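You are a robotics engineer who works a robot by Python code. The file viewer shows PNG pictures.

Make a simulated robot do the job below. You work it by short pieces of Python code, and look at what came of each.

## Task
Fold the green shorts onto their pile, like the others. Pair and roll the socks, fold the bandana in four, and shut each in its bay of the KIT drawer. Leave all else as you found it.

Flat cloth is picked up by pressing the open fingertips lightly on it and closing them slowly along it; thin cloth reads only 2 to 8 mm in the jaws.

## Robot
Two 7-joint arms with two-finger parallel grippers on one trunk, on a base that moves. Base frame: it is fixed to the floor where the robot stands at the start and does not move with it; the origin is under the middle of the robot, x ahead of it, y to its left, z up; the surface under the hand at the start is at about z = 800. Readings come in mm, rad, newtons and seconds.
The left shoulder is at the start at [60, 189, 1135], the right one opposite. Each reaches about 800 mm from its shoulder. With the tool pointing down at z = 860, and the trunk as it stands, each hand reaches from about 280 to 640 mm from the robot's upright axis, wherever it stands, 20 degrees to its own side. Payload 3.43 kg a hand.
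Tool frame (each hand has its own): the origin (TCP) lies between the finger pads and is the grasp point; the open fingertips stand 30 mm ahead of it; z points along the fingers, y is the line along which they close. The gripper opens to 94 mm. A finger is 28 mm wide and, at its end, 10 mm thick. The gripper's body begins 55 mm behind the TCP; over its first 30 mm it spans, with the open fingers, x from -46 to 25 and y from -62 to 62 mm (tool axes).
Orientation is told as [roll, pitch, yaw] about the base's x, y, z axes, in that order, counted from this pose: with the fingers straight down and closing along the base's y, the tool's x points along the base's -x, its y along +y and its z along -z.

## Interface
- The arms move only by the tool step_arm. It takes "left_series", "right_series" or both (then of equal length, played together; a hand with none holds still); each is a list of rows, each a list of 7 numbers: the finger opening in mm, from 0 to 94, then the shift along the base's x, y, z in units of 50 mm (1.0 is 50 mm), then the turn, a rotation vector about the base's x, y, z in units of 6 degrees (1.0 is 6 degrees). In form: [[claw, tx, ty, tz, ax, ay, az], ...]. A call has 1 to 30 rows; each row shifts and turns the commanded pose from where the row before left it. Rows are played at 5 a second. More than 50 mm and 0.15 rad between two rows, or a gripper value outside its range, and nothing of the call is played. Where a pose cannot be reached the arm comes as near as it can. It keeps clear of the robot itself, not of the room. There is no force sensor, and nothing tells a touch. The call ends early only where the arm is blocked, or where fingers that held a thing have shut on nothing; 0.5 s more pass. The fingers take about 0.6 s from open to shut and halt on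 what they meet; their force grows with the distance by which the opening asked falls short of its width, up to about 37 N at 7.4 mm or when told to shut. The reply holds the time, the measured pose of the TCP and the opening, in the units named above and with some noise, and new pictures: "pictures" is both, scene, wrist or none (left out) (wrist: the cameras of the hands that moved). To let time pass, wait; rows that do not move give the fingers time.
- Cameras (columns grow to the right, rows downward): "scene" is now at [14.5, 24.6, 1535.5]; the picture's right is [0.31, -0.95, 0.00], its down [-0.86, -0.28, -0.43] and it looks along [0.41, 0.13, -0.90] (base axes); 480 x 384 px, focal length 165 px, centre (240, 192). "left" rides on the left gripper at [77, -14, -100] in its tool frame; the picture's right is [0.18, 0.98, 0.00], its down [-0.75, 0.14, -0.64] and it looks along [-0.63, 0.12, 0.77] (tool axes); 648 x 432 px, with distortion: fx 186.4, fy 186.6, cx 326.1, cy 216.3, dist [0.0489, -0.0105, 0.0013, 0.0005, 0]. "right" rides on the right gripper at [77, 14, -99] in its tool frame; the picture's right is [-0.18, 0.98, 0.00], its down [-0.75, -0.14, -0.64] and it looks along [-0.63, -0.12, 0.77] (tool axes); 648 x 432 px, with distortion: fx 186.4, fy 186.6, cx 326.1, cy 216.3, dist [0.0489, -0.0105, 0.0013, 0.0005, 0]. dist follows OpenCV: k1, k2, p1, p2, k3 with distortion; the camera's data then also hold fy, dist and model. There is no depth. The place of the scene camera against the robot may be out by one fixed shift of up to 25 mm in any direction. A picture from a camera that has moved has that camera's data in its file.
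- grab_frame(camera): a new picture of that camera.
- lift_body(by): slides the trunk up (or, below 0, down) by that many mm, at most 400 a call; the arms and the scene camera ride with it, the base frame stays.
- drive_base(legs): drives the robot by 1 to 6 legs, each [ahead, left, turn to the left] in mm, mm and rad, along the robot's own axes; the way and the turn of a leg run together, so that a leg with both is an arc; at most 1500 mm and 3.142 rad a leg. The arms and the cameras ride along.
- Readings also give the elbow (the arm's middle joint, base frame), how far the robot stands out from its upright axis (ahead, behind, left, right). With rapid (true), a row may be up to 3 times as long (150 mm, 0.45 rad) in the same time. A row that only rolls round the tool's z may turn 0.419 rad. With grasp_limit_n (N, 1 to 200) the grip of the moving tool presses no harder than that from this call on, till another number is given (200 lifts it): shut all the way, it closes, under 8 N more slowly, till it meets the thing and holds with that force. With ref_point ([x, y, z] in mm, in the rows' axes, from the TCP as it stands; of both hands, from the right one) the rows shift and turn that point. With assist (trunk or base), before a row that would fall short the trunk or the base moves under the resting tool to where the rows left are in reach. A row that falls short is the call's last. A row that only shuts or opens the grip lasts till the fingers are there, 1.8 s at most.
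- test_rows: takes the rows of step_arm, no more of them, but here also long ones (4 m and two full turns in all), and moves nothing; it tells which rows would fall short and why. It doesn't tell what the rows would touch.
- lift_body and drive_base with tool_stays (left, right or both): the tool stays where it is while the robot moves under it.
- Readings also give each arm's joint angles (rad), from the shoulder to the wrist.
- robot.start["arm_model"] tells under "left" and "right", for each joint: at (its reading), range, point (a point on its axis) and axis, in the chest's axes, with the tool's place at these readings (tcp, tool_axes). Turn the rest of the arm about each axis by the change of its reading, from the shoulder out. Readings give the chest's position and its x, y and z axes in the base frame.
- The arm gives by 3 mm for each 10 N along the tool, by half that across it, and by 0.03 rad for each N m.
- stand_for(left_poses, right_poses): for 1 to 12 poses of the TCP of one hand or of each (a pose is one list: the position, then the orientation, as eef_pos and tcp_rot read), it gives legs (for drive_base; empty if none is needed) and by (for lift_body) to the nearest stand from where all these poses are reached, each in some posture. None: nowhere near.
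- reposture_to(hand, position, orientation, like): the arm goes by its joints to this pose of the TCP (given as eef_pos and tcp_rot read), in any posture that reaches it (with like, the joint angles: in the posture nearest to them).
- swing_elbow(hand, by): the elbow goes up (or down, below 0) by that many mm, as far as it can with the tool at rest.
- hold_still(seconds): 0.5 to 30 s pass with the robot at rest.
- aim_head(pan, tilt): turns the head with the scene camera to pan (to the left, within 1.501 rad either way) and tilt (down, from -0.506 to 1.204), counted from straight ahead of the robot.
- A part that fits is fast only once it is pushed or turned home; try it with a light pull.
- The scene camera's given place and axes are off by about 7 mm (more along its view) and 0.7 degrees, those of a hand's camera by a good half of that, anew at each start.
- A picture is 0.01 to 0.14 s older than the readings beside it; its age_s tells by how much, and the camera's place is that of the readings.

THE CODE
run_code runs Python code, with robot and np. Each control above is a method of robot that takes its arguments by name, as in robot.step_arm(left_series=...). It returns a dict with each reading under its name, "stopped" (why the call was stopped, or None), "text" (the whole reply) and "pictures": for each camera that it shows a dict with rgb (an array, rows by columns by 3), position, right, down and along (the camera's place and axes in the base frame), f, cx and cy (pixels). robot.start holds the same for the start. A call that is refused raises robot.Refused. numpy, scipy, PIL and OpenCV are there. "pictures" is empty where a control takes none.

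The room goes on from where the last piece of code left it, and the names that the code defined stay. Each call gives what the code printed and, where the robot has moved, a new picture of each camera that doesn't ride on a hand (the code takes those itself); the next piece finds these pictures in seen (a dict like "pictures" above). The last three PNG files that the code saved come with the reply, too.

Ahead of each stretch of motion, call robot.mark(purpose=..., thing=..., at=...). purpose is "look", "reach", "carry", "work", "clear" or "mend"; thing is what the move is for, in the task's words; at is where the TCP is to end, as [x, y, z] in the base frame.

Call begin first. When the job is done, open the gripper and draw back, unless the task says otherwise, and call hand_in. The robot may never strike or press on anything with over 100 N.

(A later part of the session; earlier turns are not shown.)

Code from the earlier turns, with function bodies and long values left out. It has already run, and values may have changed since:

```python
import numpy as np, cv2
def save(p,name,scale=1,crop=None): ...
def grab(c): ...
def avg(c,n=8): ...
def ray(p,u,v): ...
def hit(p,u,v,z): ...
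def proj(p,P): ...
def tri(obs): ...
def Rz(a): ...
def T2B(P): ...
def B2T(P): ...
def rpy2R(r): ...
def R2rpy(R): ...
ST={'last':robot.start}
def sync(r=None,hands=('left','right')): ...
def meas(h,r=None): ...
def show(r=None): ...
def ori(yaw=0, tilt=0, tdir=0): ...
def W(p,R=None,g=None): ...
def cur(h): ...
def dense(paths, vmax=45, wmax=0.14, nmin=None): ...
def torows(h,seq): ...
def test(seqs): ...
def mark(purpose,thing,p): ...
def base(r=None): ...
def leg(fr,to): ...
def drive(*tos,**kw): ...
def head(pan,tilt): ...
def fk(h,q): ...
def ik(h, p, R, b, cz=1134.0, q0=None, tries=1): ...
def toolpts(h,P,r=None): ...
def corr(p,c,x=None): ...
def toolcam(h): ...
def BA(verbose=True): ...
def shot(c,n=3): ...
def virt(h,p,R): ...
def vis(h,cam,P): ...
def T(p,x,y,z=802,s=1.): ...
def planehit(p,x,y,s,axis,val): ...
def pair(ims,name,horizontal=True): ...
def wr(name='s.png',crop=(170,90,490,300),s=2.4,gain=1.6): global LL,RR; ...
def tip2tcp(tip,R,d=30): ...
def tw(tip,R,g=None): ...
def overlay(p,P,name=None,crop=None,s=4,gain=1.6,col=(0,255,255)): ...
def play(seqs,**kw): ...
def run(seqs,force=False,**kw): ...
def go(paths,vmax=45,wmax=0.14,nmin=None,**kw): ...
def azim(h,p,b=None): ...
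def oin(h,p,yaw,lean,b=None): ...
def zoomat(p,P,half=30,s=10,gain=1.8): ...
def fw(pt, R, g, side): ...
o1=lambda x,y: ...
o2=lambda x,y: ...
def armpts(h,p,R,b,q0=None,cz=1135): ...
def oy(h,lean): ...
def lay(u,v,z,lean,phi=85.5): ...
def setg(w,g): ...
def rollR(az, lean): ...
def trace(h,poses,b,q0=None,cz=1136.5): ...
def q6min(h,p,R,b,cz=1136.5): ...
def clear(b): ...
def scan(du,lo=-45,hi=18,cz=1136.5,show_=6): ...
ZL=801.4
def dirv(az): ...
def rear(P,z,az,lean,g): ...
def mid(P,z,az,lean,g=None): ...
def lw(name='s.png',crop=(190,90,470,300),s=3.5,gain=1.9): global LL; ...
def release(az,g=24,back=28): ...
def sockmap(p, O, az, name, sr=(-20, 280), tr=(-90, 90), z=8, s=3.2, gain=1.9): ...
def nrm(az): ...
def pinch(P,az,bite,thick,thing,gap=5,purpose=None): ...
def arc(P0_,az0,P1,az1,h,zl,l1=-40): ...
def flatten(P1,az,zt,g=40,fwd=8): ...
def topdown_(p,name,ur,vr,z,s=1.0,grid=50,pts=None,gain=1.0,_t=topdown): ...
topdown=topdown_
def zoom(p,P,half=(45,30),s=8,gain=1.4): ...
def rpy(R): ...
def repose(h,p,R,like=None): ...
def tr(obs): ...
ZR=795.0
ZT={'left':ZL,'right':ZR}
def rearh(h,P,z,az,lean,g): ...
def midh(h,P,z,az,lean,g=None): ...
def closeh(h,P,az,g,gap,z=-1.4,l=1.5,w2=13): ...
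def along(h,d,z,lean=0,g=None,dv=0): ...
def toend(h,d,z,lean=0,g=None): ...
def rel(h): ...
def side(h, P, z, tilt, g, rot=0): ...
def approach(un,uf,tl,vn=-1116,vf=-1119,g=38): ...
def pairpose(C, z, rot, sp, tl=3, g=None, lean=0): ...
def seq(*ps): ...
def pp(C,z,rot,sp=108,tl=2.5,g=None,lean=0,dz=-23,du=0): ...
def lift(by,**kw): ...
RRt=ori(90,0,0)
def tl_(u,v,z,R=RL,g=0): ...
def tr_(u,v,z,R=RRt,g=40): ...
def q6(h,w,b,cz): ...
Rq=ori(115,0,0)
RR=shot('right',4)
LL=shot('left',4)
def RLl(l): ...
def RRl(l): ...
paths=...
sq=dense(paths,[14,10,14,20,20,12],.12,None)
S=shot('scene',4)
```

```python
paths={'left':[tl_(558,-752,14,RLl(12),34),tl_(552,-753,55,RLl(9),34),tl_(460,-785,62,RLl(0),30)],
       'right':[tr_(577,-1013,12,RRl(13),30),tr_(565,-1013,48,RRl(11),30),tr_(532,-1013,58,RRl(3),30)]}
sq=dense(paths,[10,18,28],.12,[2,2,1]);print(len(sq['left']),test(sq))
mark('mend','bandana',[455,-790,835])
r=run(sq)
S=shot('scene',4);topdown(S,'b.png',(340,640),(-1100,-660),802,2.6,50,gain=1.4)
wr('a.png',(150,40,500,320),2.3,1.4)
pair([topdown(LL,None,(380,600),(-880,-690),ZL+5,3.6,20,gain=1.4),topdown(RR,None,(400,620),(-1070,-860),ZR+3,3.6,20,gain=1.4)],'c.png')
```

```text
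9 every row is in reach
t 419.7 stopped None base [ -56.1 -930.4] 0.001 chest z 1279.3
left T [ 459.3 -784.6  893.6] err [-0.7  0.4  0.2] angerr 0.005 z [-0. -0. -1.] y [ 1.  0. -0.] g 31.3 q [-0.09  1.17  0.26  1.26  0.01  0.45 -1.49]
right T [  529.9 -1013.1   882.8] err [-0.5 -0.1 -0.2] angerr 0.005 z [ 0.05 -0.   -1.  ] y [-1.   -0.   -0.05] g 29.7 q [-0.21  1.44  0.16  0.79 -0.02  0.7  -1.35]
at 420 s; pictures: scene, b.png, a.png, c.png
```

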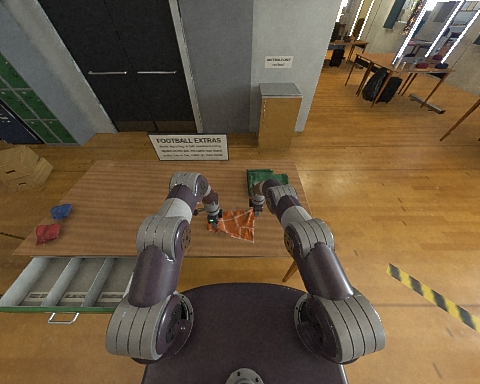

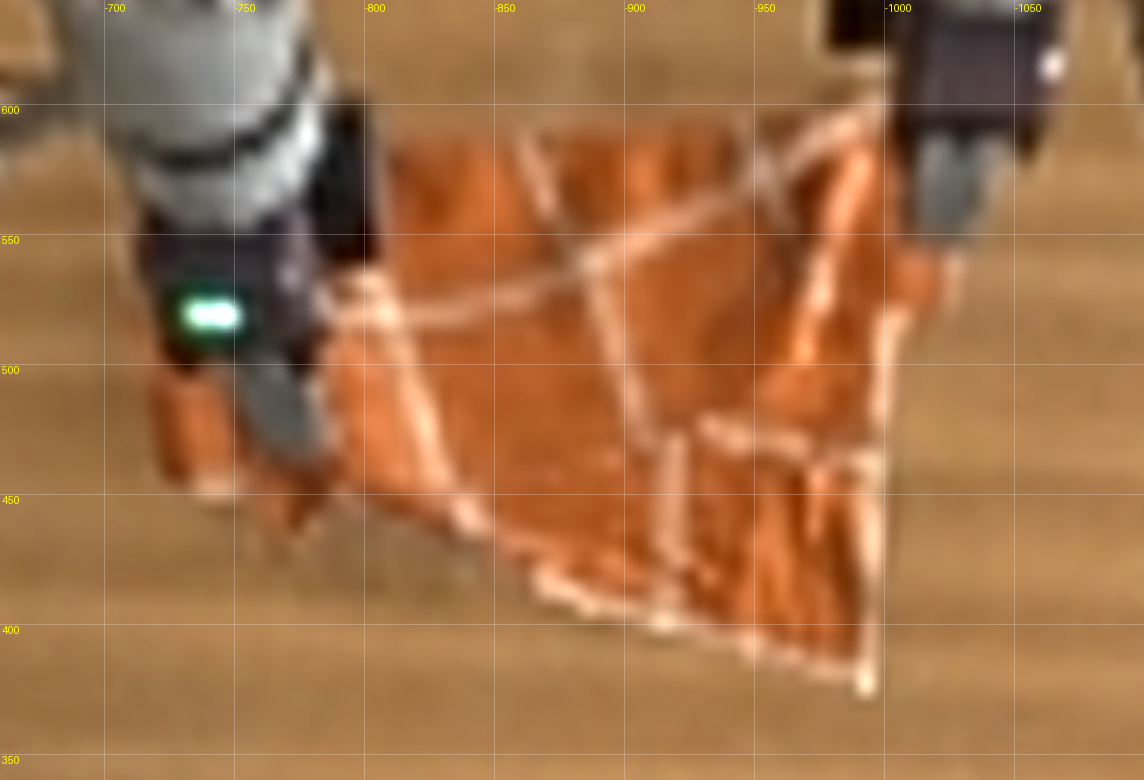

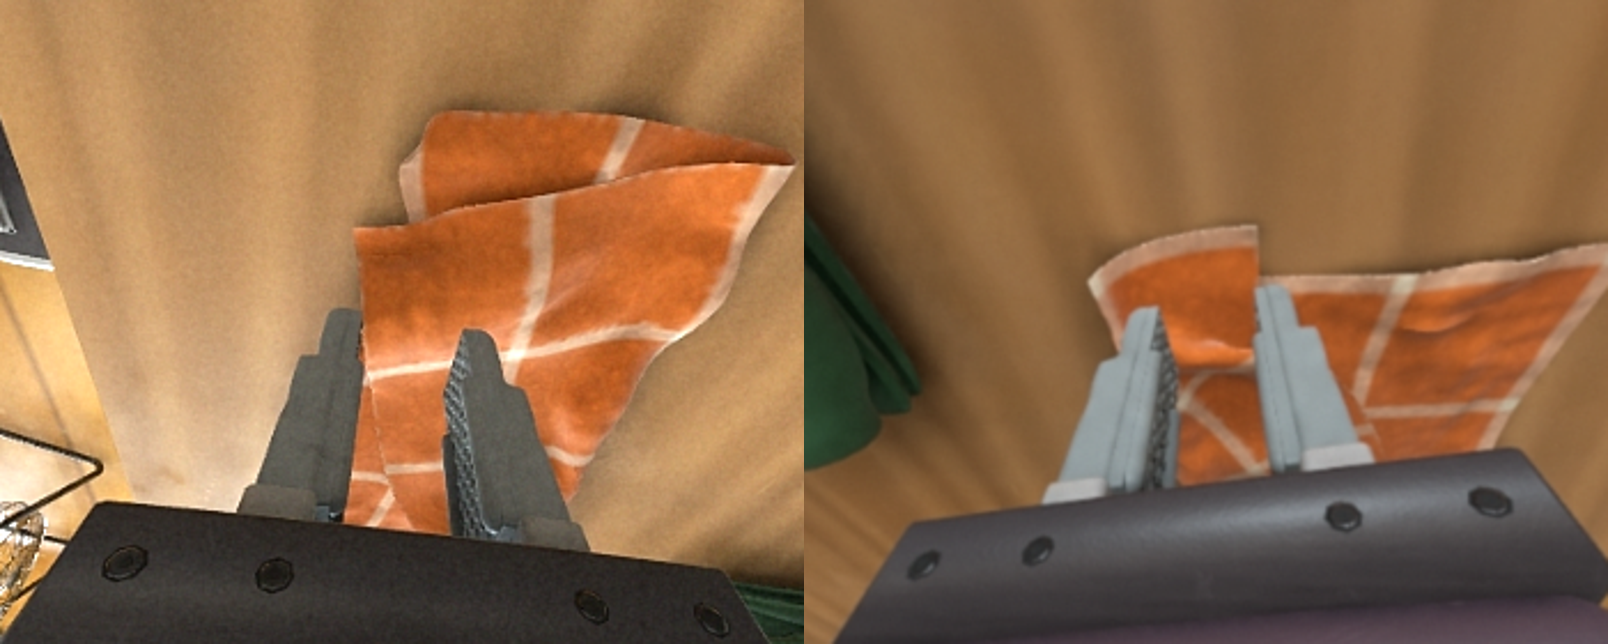

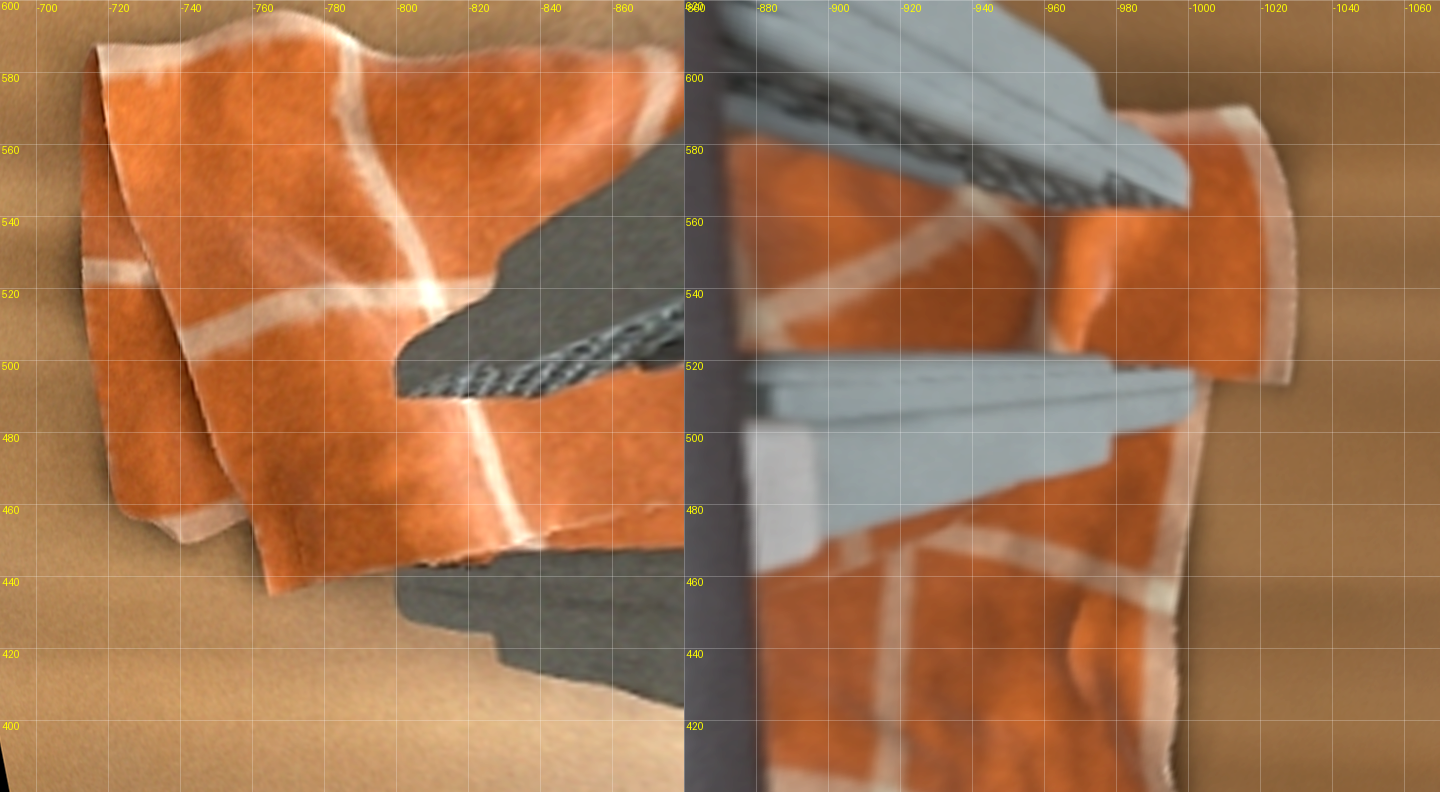

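```python
RLc=ori(-76,4,14);RRc=ori(86,2.5,-4)
PL=(456,-778.5);PR=(532,-1015.5)
paths={'left':[tl_(*PL,18,RLc,27),tl_(*PL,1.2,RLc,27)],'right':[tr_(*PR,16,RRc,27),tr_(*PR,-0.6,RRc,27)]}
sq=dense(paths,[22,8],.12,None);print(test(sq))
r=run(sq)
r=go({'left':[tl_(*PL,1.0,RLc,13),tl_(*PL,2.0,RLc,0)],'right':[tr_(*PR,-0.8,RRc,13),tr_(*PR,0.4,RRc,0)]},nmin=[3,1])
wr('a.png',(200,110,450,300),3.2,1.4)
```

```text
every row is in reach
t 421.3 stopped None base [ -56.1 -930.4] 0.001 chest z 1279.7
left T [ 452.1 -778.7  834.3] err [-1.9  0.3  1.8] angerr 0.008 z [ 0.07  0.01 -1.  ] y [0.97 0.24 0.07] g 25.1 q [-0.09  1.3   0.3   1.18 -0.08  0.28 -1.17]
right T [  530.7 -1015.5   827.8] err [-0.  -0.1  3.4] angerr 0.005 z [ 0.04 -0.   -1.  ] y [-1.    0.07 -0.04] g 26.7 q [-0.2   1.74  0.03  0.52 -0.02  0.8  -1.29]
t 423.3 stopped None base [ -56.1 -930.4] 0.001 chest z 1279.4
left T [ 453.4 -778.8  834.1] err [-0.6  0.2  0.8] angerr 0.005 z [ 0.06  0.02 -1.  ] y [0.97 0.24 0.07] g 0.0 q [-0.09  1.31  0.3   1.18 -0.08  0.3  -1.17]
right T [  531.  -1015.8   826.8] err [ 0.3 -0.4  1.4] angerr 0.006 z [ 0.04 -0.   -1.  ] y [-1.    0.06 -0.04] g 0.0 q [-0.2   1.74  0.03  0.53 -0.02  0.8  -1.29]
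at 423 s; pictures: scene, a.png
```

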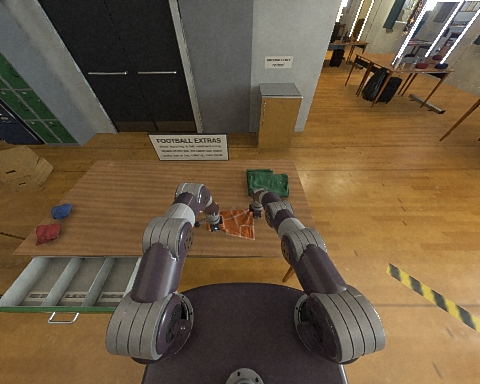

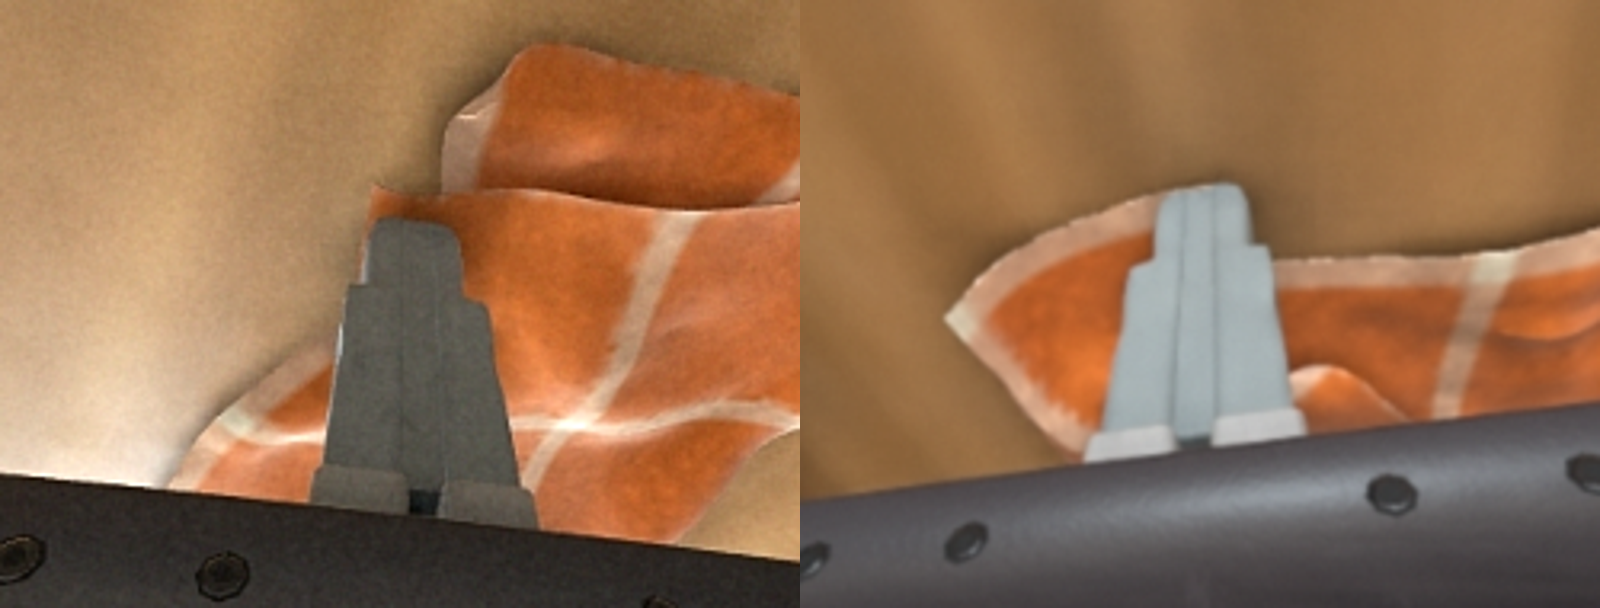

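```python
RLc=ori(-76,0,0);RRc=ori(86,0,0)
mark('mend','bandana',[470,-777,835])
r=go({'left':[tl_(452,-778.5,12,ori(-76,3,14),0),tl_(428,-778,38,RLc,34)],'right':[tr_(528,-1015.5,12,ori(86,2.5,-4),0),tr_(506,-1015,38,RRc,34)]},vmax=[12,20])
r=drive((-14,-925,0.0))
wr('a.png',(150,40,500,320),2.3,1.4)
pair([topdown(LL,None,(380,600),(-880,-690),ZL+5,3.6,20,gain=1.4),topdown(RR,None,(400,620),(-1070,-860),ZR+3,3.6,20,gain=1.4)],'c.png')
```

```text
t 424.9 stopped None base [ -56.1 -930.4] 0.001 chest z 1279.5
left T [ 426.9 -778.3  869.1] err [-1.1 -0.3 -0.3] angerr 0.003 z [ 0.  0. -1.] y [0.97 0.24 0.  ] g 34.0 q [-0.08  1.16  0.34  1.33  0.    0.32 -1.25]
right T [  505.2 -1016.    862.7] err [-0.8 -1.  -0.3] angerr 0.004 z [ 0.  0. -1.] y [-1.    0.07 -0.  ] g 34.0 q [-0.21  1.43  0.21  0.82  0.    0.68 -1.3 ]
t 426.5 stopped None base [ -15.7 -926.5] 0.0 chest z 1279.2
left T [ 470.1 -772.9  869.3] err [0. 0. 0.] angerr 0.0 z [ 0. -0. -1.] y [0.97 0.24 0.  ] g 34.0 q [-0.08  1.16  0.34  1.33  0.    0.32 -1.25]
right T [  547.6 -1010.6   862.7] err [0. 0. 0.] angerr 0.0 z [ 0.  0. -1.] y [-1.    0.07 -0.  ] g 34.0 q [-0.21  1.43  0.21  0.83  0.    0.68 -1.3 ]
at 426 s; pictures: scene, a.png, c.png
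```

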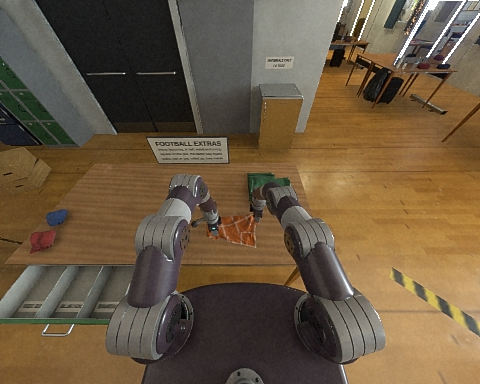

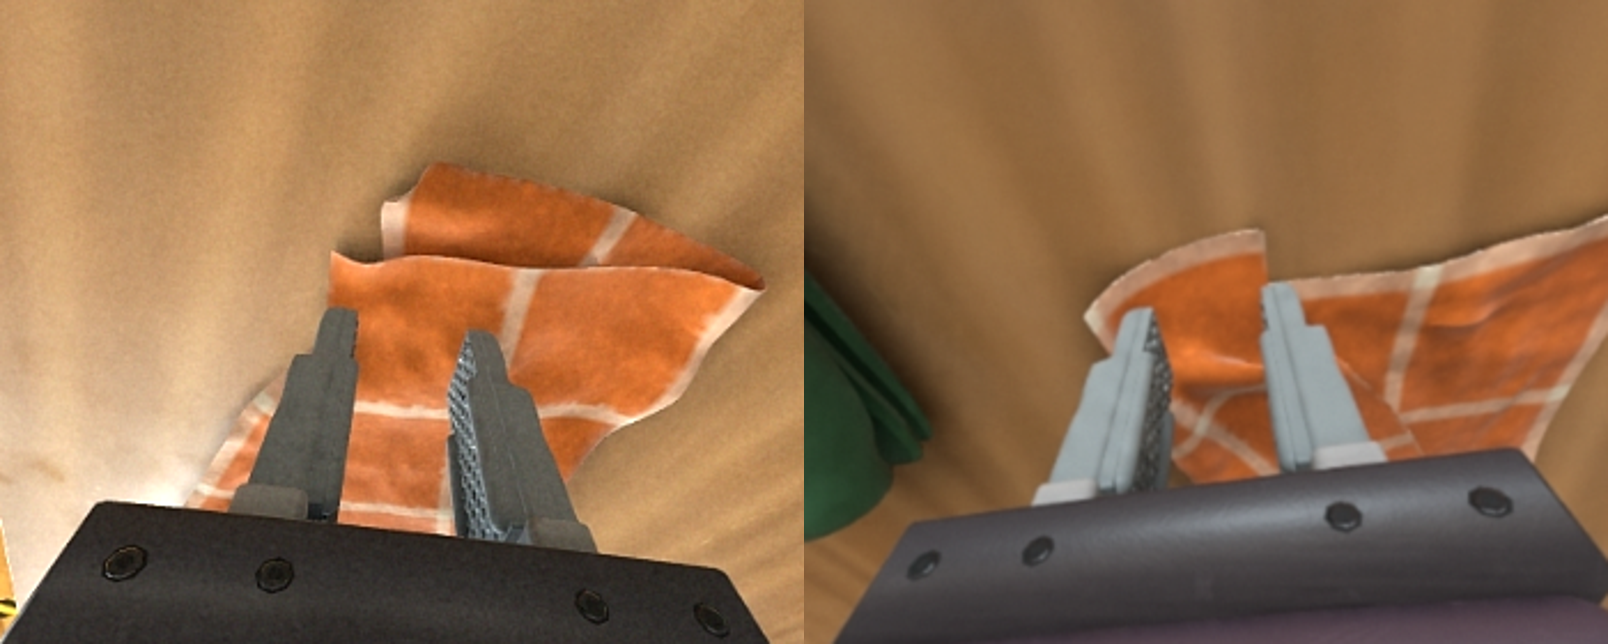

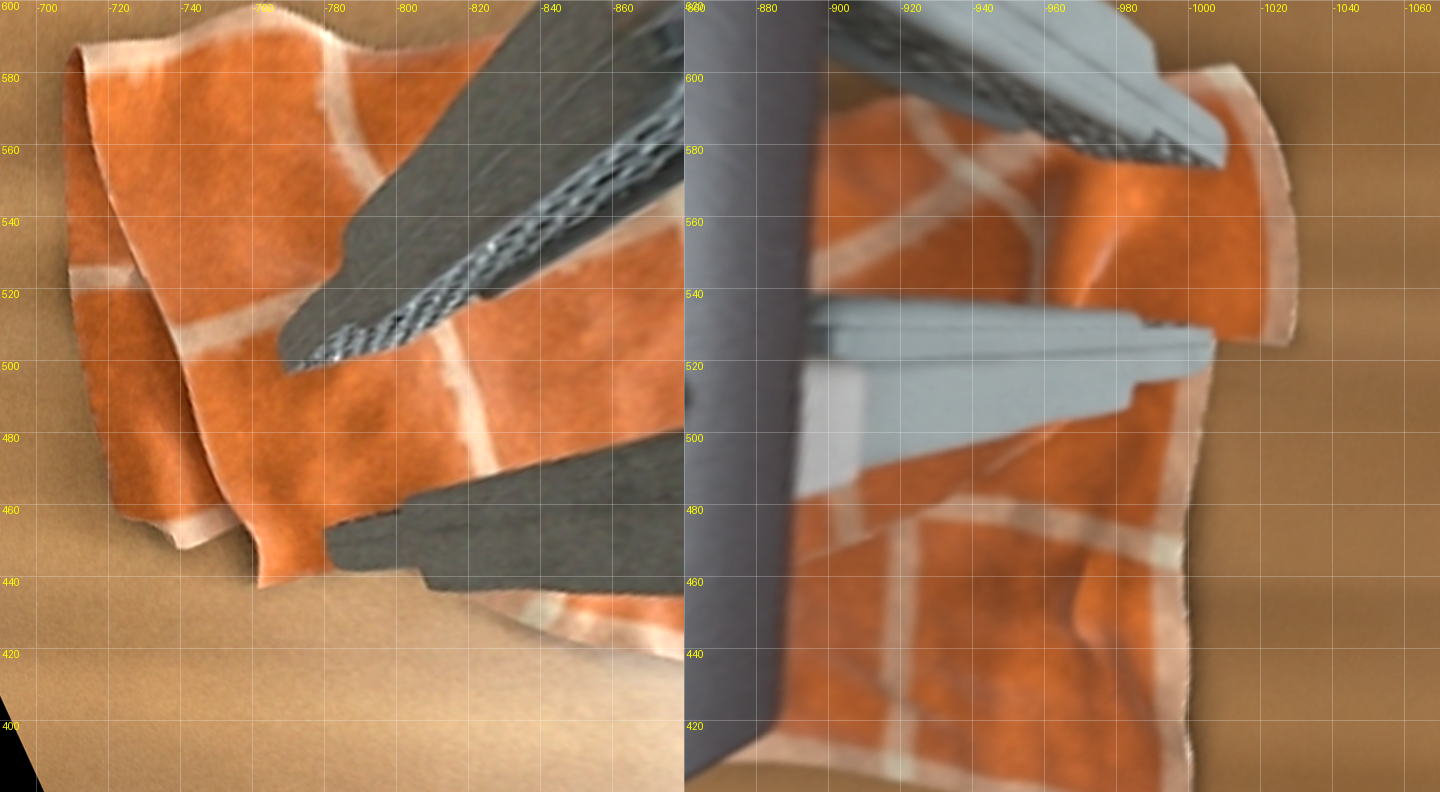

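```python
def spinch(h,E,az,Rm,g,z,inset=6):
    # E: point on the edge; az: inward direction; the outer finger starts inset inside the edge, the inner finger stays put
    e=dirv(az);E=np.array(E,float);t=lambda d,z_,g_: tw([*(E+e*d),ZT[h]+z_],Rm,g_)
    down=[t(inset+g/2,z+15,g),t(inset+g/2,z,g)]
    d1=inset+g/2+(g-13)/2*0.85
    return down,[t(d1,z,13),t(d1+4,z+0.4,0),t(d1+4.5,z+1.6,0)]
dl,cl=spinch('left',(440.5,-778.7),14,ori(-76,0.8,14),34,-0.8)
dr,cr=spinch('right',(525,-1014.5),-2,ori(88,0,0),34,-0.6)
r=go({'left':dl,'right':dr},vmax=[16,8])
r=go({'left':cl,'right':cr},nmin=[5,1,1])
wr('a.png',(200,110,450,300),3.2,1.4)
```

```text
t 427.6 stopped None base [ -15.8 -926.6] 0.0 chest z 1279.8
left T [ 462.3 -773.7  833.3] err [-0.2 -0.5  2.7] angerr 0.007 z [ 0.02  0.01 -1.  ] y [0.97 0.25 0.02] g 34.0 q [-0.09  1.25  0.35  1.27 -0.03  0.26 -1.2 ]
right T [  547.9 -1015.2   827. ] err [-0.   0.1  2.6] angerr 0.004 z [ 0.  0. -1.] y [-1.    0.04 -0.  ] g 34.0 q [-0.2   1.6   0.15  0.69  0.    0.71 -1.34]
t 429.6 stopped None base [ -15.8 -926.6] 0.0 chest z 1279.3
left T [ 475.7 -769.9  834.1] err [0.2 0.1 1.9] angerr 0.004 z [ 0.02  0.   -1.  ] y [0.97 0.24 0.02] g 1.9 q [-0.08  1.28  0.32  1.22 -0.02  0.3  -1.23]
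right T [  562.1 -1016.1   826.9] err [ 0.7 -0.3  0.9] angerr 0.006 z [-0.  0. -1.] y [-1.    0.04  0.  ] g 1.9 q [-0.19  1.7   0.06  0.57  0.    0.81 -1.35]
at 430 s; pictures: scene, a.png
```

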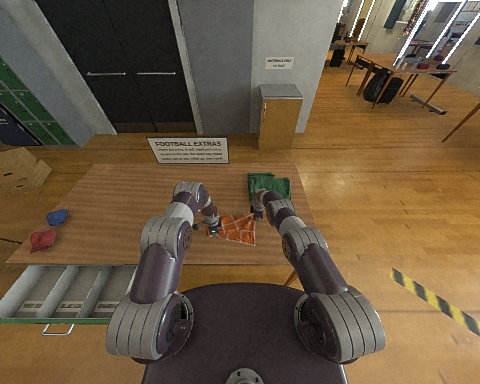

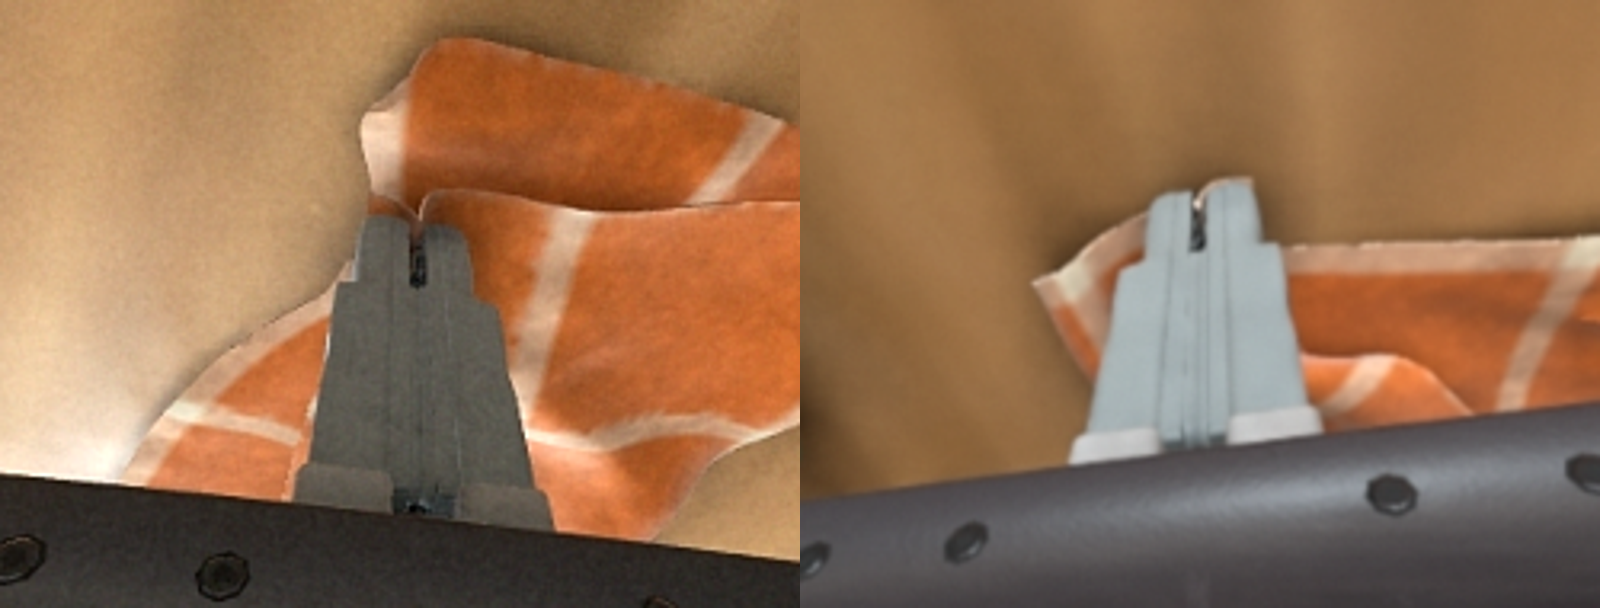

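```python
paths={'left':[tl_(476,-769,20,ori(-76,0,0)),tl_(478,-755,110,ori(-83,0,0)),tl_(455,-744,220),tl_(410,-742,290),tl_(385,-742,312)],
       'right':[tr_(556,-1016,20,RRt,0),tr_(520,-1024,110,RRt,0),tr_(465,-1029,220,RRt,0),tr_(410,-1029,290,RRt,0),tr_(385,-1029,312,RRt,0)]}
sq=dense(paths,[14,24,26,22,14],.12,None);print(len(sq['left']),test(sq))
mark('mend','bandana',[385,-742,1143])
r=run(sq)
S=shot('scene',2);overlay(S,None,'c.png',(175,180,305,275),8,1.3)
wr('a.png',(200,60,450,280),3.2,1.4)
```

```text
20 every row is in reach
t 434.0 stopped None base [ -15.8 -926.6] 0.0 chest z 1279.5
left T [ 382.9 -742.5 1143.7] err [-2.1 -0.5  0.3] angerr 0.006 z [ 0. -0. -1.] y [1. 0. 0.] g 1.9 q [-0.01  0.26  0.3   1.97  0.01  0.61 -1.56]
right T [  382.6 -1029.   1137.9] err [-2.4 -0.   0.9] angerr 0.005 z [ 0.  0. -1.] y [-1.  0. -0.] g 1.9 q [-0.25  0.22  0.43  1.85  0.    0.64 -1.32]
at 436 s; pictures: scene, c.png, a.png
```

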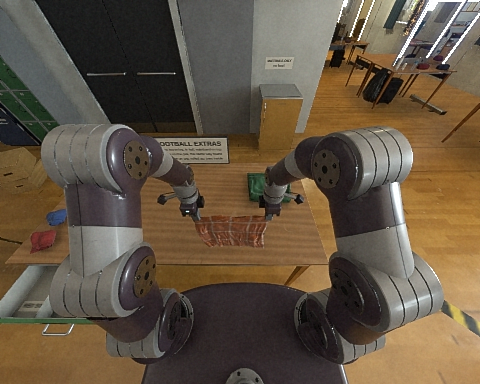

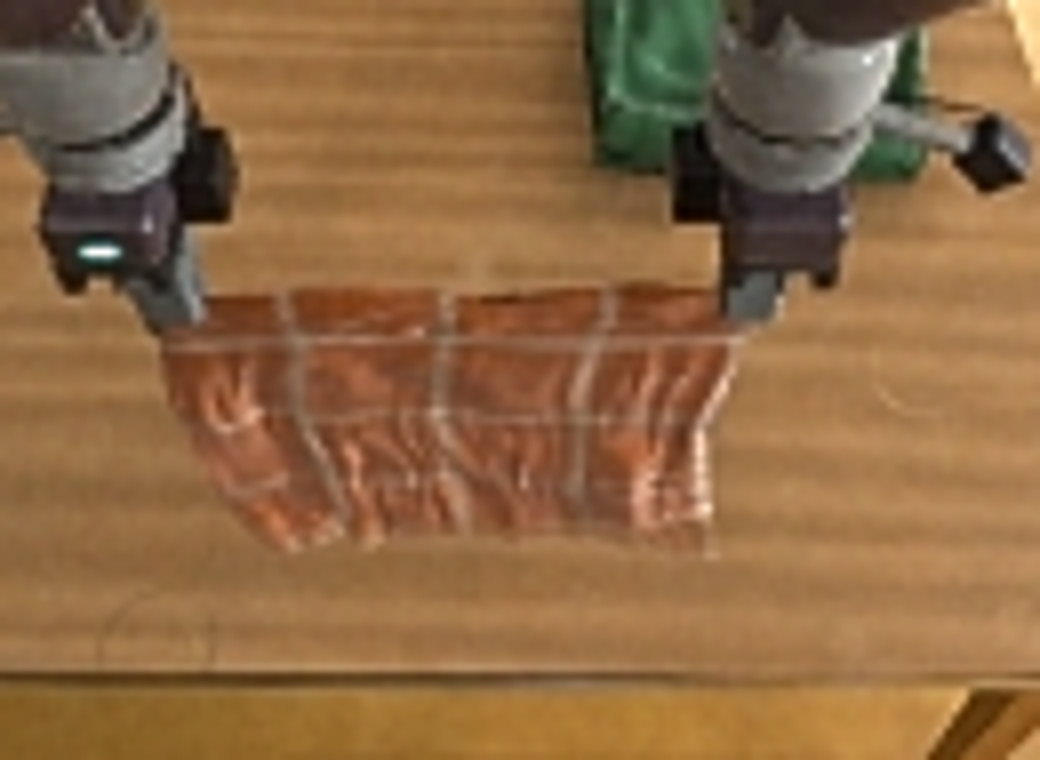

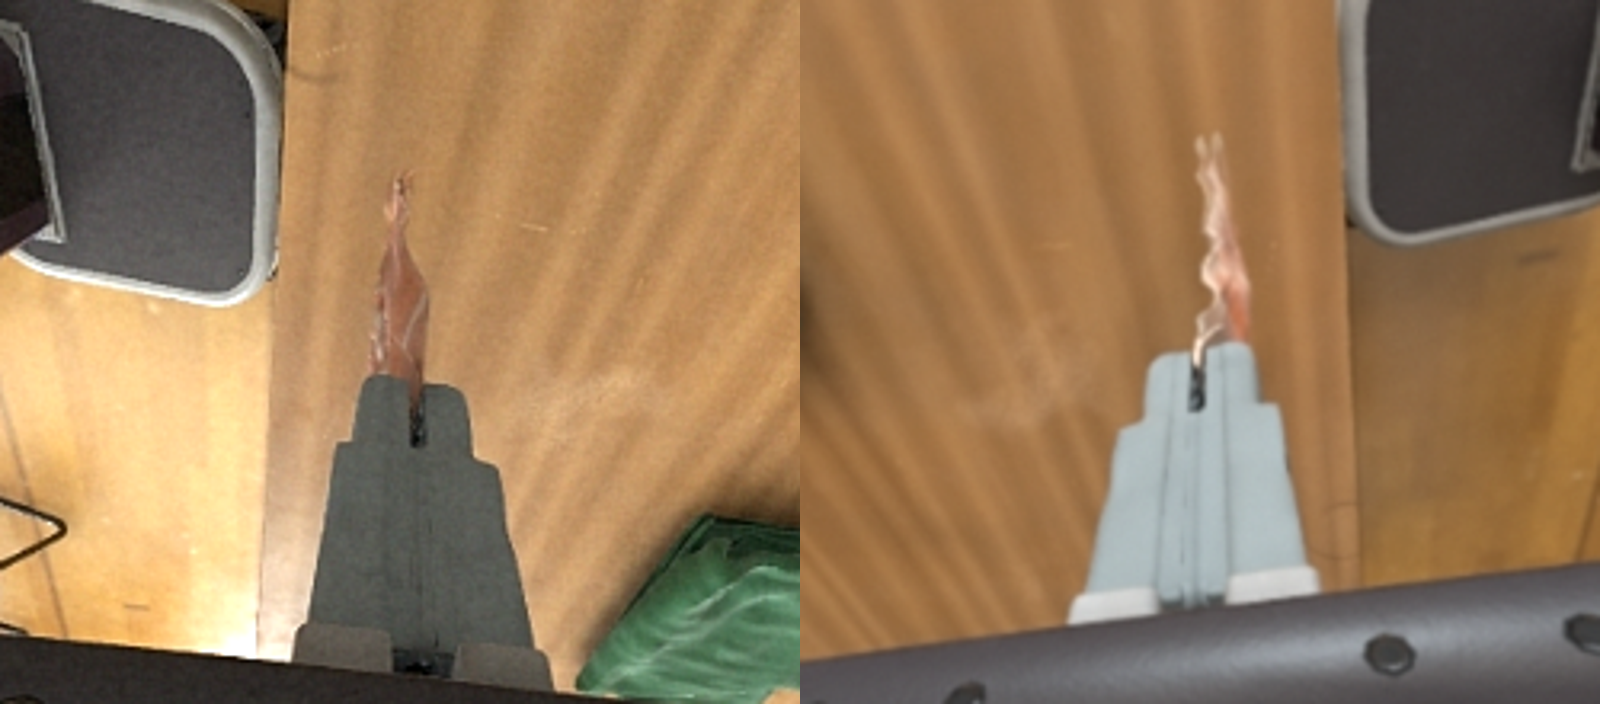

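```python
def both(u,z,lean=0,g=0): return {'left':tl_(u,-741.5,z,RLl(lean),g),'right':tr_(u,-1029.5,z,RRl(lean),g)}
sq=dense(seq(both(388,300),both(400,282),both(425,260),both(490,195),both(545,136)),[12,11,14,18,16],.12,None);print(len(sq['left']),test(sq))
mark('work','bandana',[545,-742,967])
r=run(sq)
S=shot('scene',3);topdown(S,'b.png',(330,640),(-1100,-660),802,2.6,50,gain=1.4)
wr('a.png',(60,40,600,330),1.5,1.4)
```

```text
19 every row is in reach
t 441.2 stopped None base [ -15.8 -926.6] 0.0 chest z 1279.3
left T [ 544.3 -741.9  968.1] err [-0.7 -0.4  0.7] angerr 0.008 z [ 0.   -0.01 -1.  ] y [1. 0. 0.] g 1.9 q [-0.    1.08  0.21  1.19  0.01  0.66 -1.57]
right T [  544.3 -1028.5   962.6] err [-0.7  1.   1.6] angerr 0.006 z [-0.  0. -1.] y [-1.  0.  0.] g 1.9 q [-0.17  1.08  0.29  1.06  0.    0.71 -1.4 ]
at 442 s; pictures: scene, b.png, a.png
```

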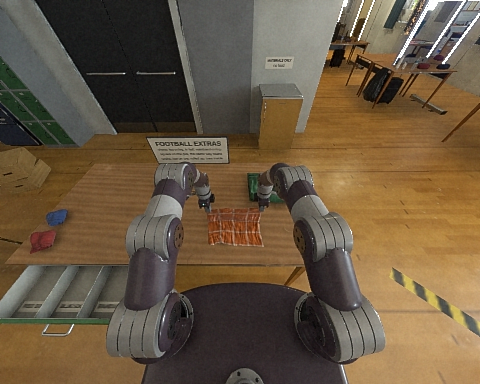

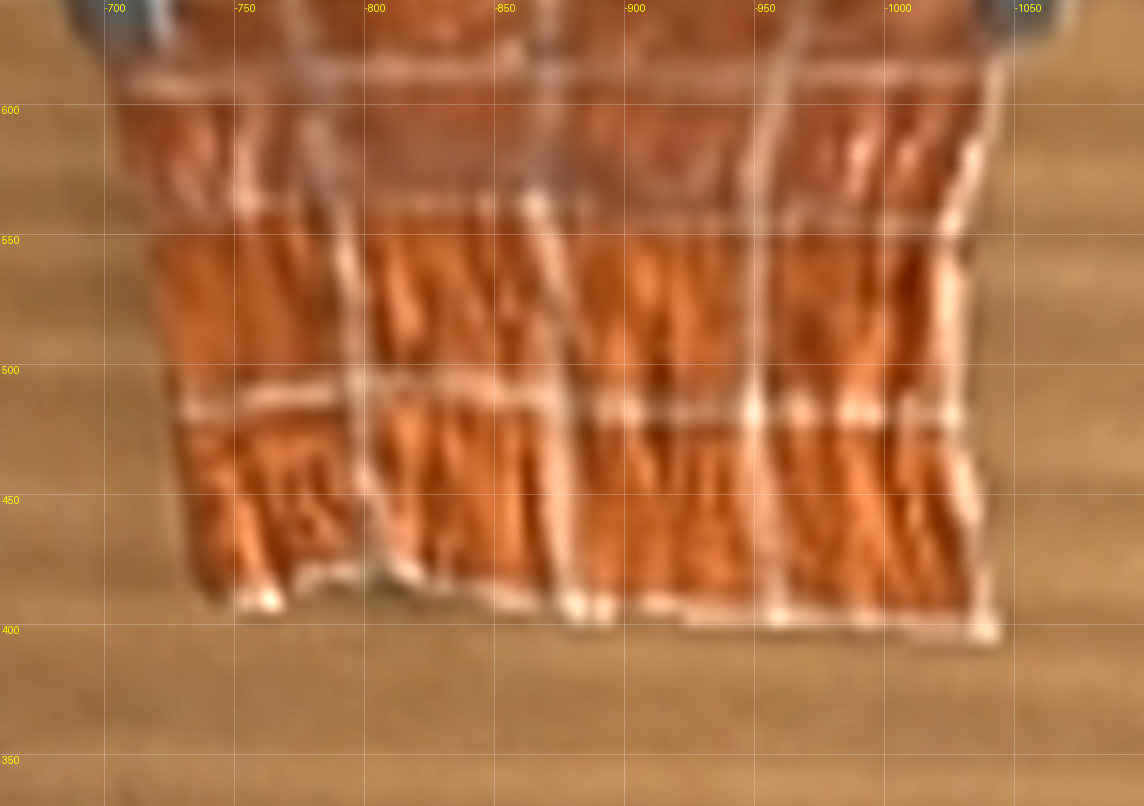

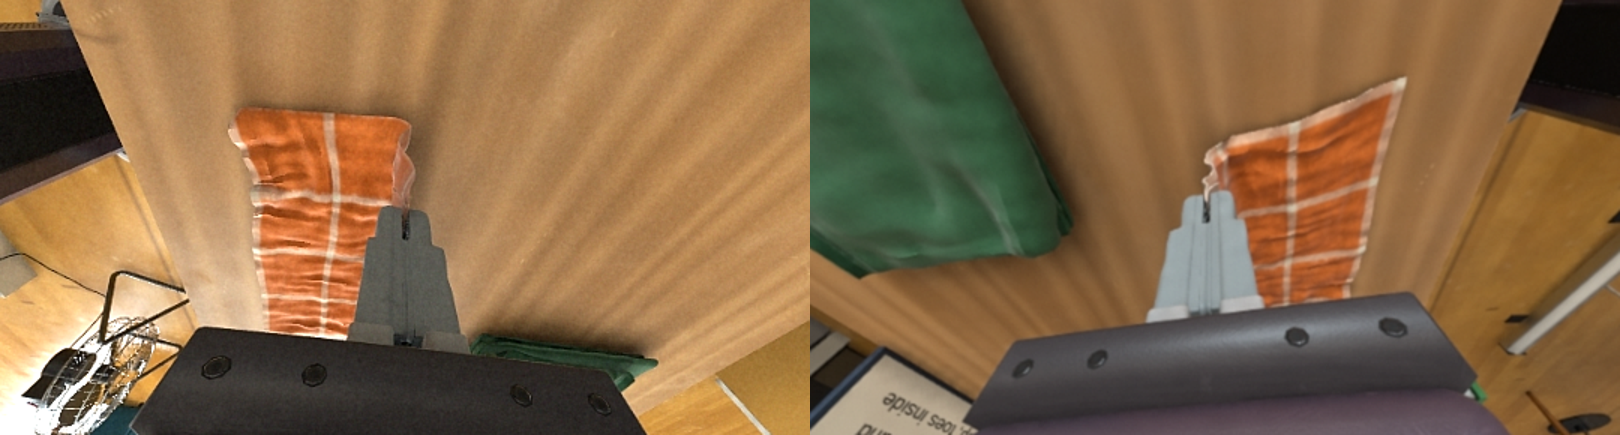

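```python
LL=shot('left',5);RR=shot('right',5)
pair([overlay(LL,None,None,(195,90,355,230),5,1.5),overlay(RR,None,None,(310,75,470,215),5,1.5)],'a.png')
pair([topdown(LL,None,(370,600),(-900,-690),ZL+2,3.6,20,gain=1.4),topdown(RR,None,(370,600),(-1070,-860),ZR+2,3.6,20,gain=1.4)],'c.png')
```

```text
at 442 s; pictures: a.png, c.png
```

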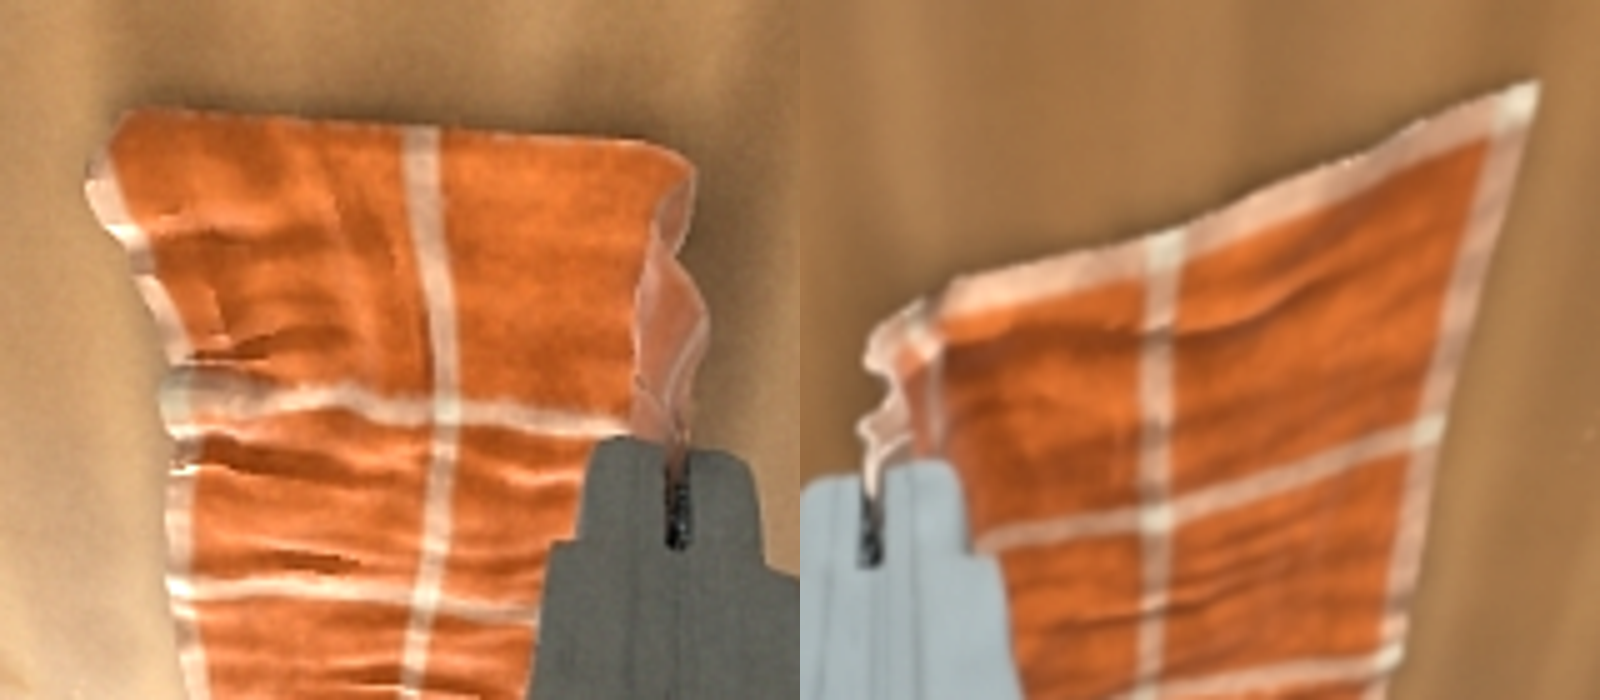

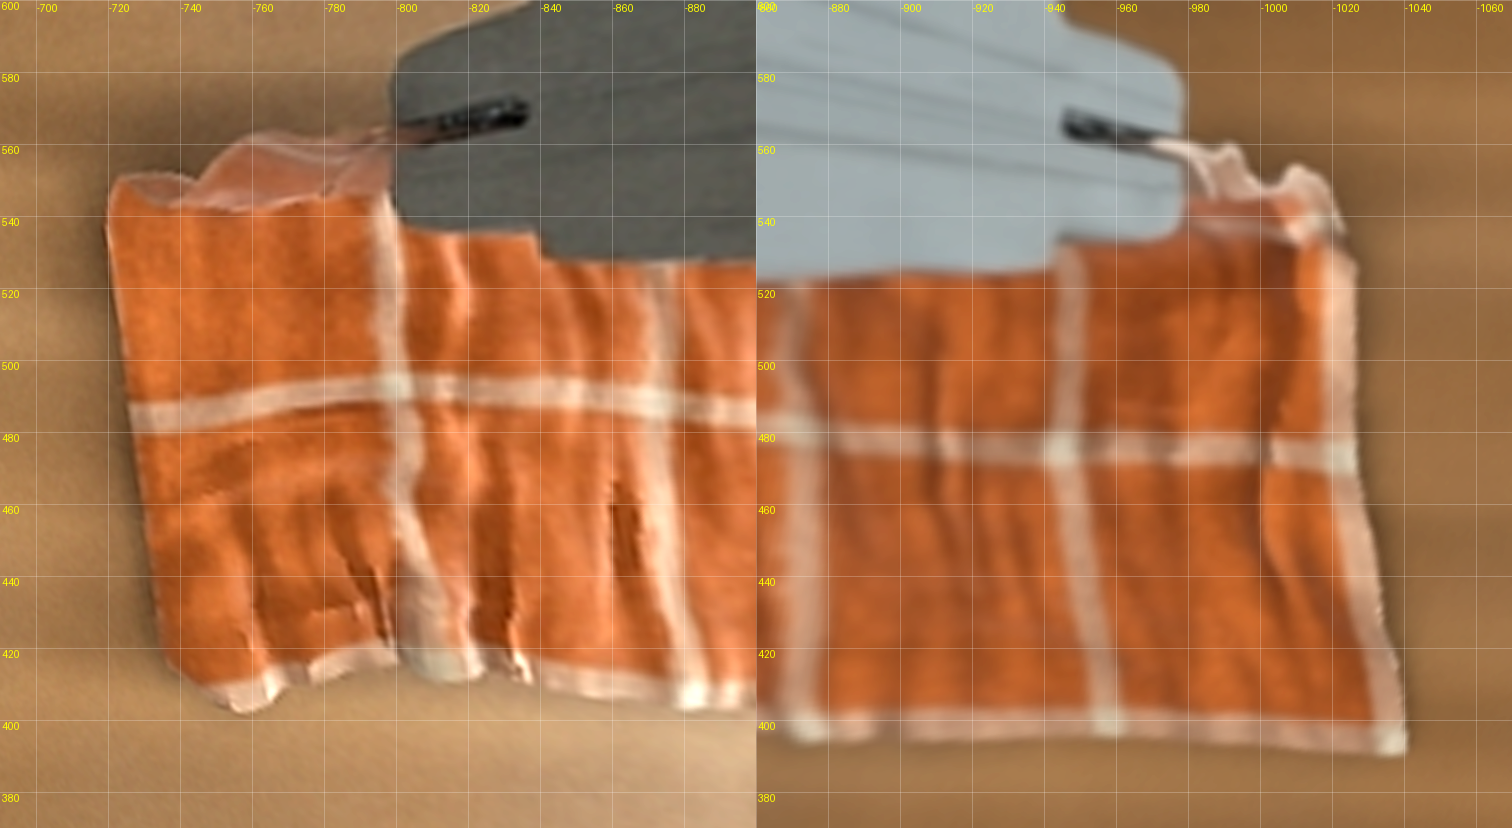

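```python
EB={'left':np.array([435,-744.5]),'right':np.array([425,-1032.])}
def b2(du,z,lean=0,g=0,f=1.0):
    return {'left':tl_(EB['left'][0]+du,EB['left'][1],z,RLl(lean),g),'right':tr_(EB['right'][0]+du,EB['right'][1],z,RRl(lean),g)}
sq=dense(seq(b2(80,108),b2(36,56),b2(8,18),b2(0,5)),[16,18,14,7],.12,None);print(len(sq['left']),test(sq))
mark('work','bandana',[435,-744,836])
r=run(sq)
S=shot('scene',3);topdown(S,'b.png',(330,640),(-1100,-660),802,2.6,50,gain=1.4)
wr('a.png',(150,80,520,300),2.2,1.4)
```

```text
15 every row is in reach
t 445.1 stopped None base [ -15.8 -926.6] 0.0 chest z 1279.8
left T [ 435.3 -744.4  842.8] err [0.3 0.1 6.4] angerr 0.008 z [ 0.01 -0.   -1.  ] y [1. 0. 0.] g 1.9 q [-0.01  1.14  0.46  1.35  0.03  0.19 -1.59]
right T [  423.8 -1031.4   832.8] err [-1.2  0.6  2.8] angerr 0.004 z [ 0.  0. -1.] y [-1.  0. -0.] g 1.9 q [-0.22  1.13  0.56  1.24  0.01  0.21 -1.36]
at 445 s; pictures: scene, b.png, a.png
```

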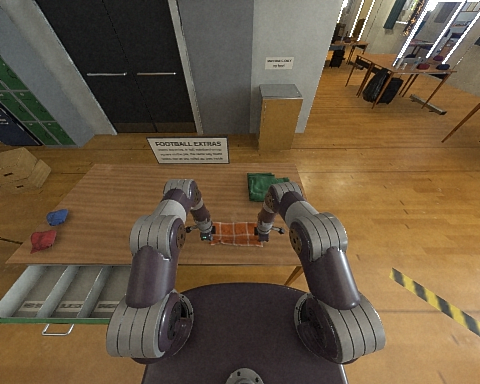

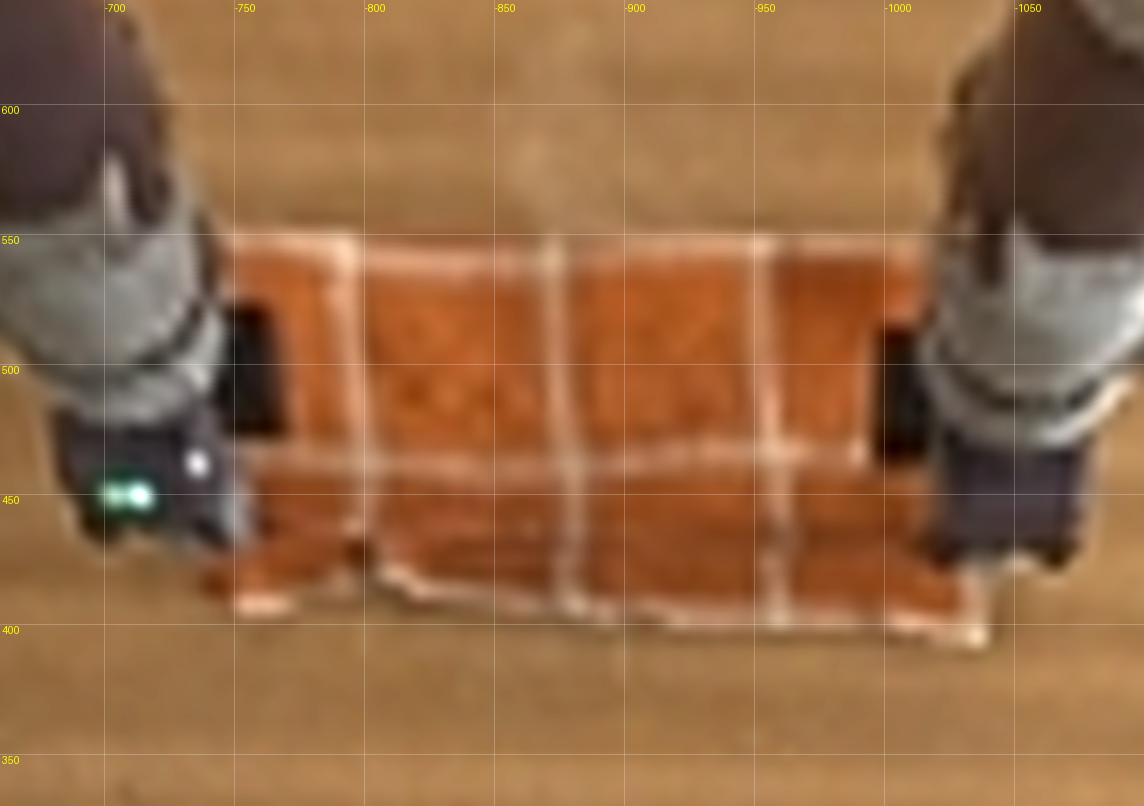

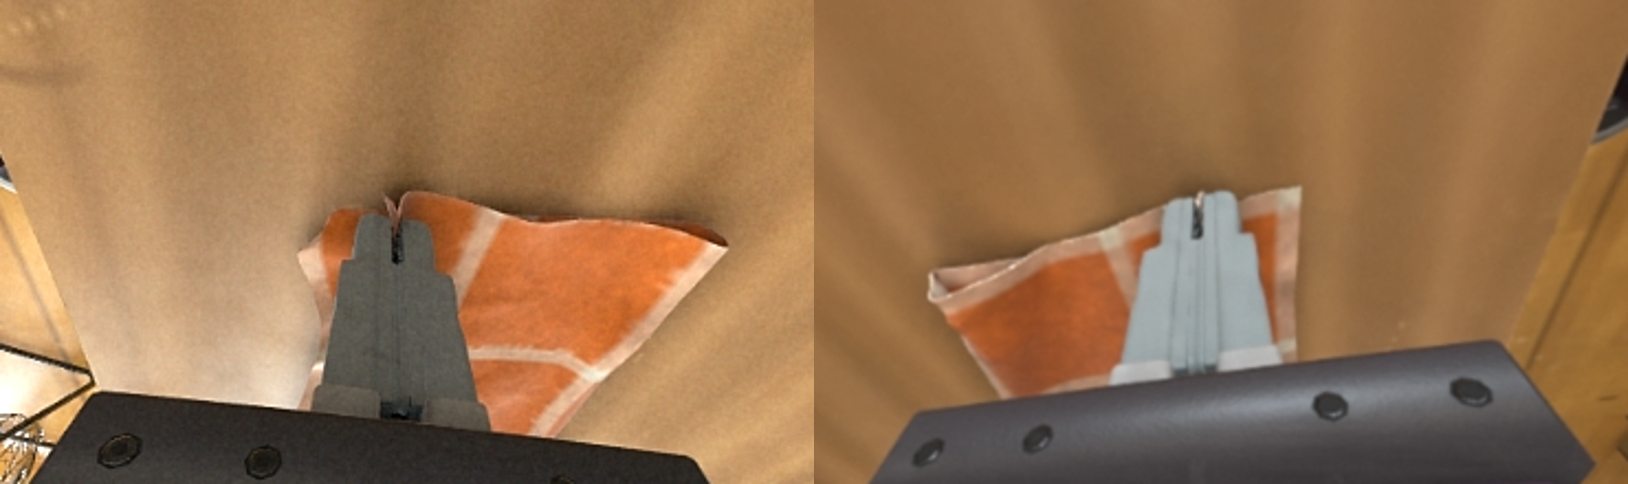

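```python
LL=shot('left',5);RR=shot('right',5)
pair([overlay(LL,None,None,(270,140,400,260),6,1.6),overlay(RR,None,None,(260,140,390,260),6,1.6)],'a.png')
r=robot.hold_still(seconds=0.5);ST['last']=r;show(r)
```

```text
t 445.6 stopped None base [ -15.8 -926.6] 0.0 chest z 1279.6
left T [ 436.1 -744.7  842.5] err [ 1.1 -0.2  6.1] angerr 0.01 z [ 0.01 -0.01 -1.  ] y [1.   0.   0.01] g 1.9 q [-0.01  1.14  0.46  1.35  0.03  0.19 -1.59]
right T [  424.1 -1031.3   832.5] err [-0.9  0.7  2.5] angerr 0.005 z [ 0.  0. -1.] y [-1.  0.  0.] g 1.9 q [-0.22  1.13  0.56  1.24  0.01  0.21 -1.36]
at 446 s; pictures: scene, a.png
```

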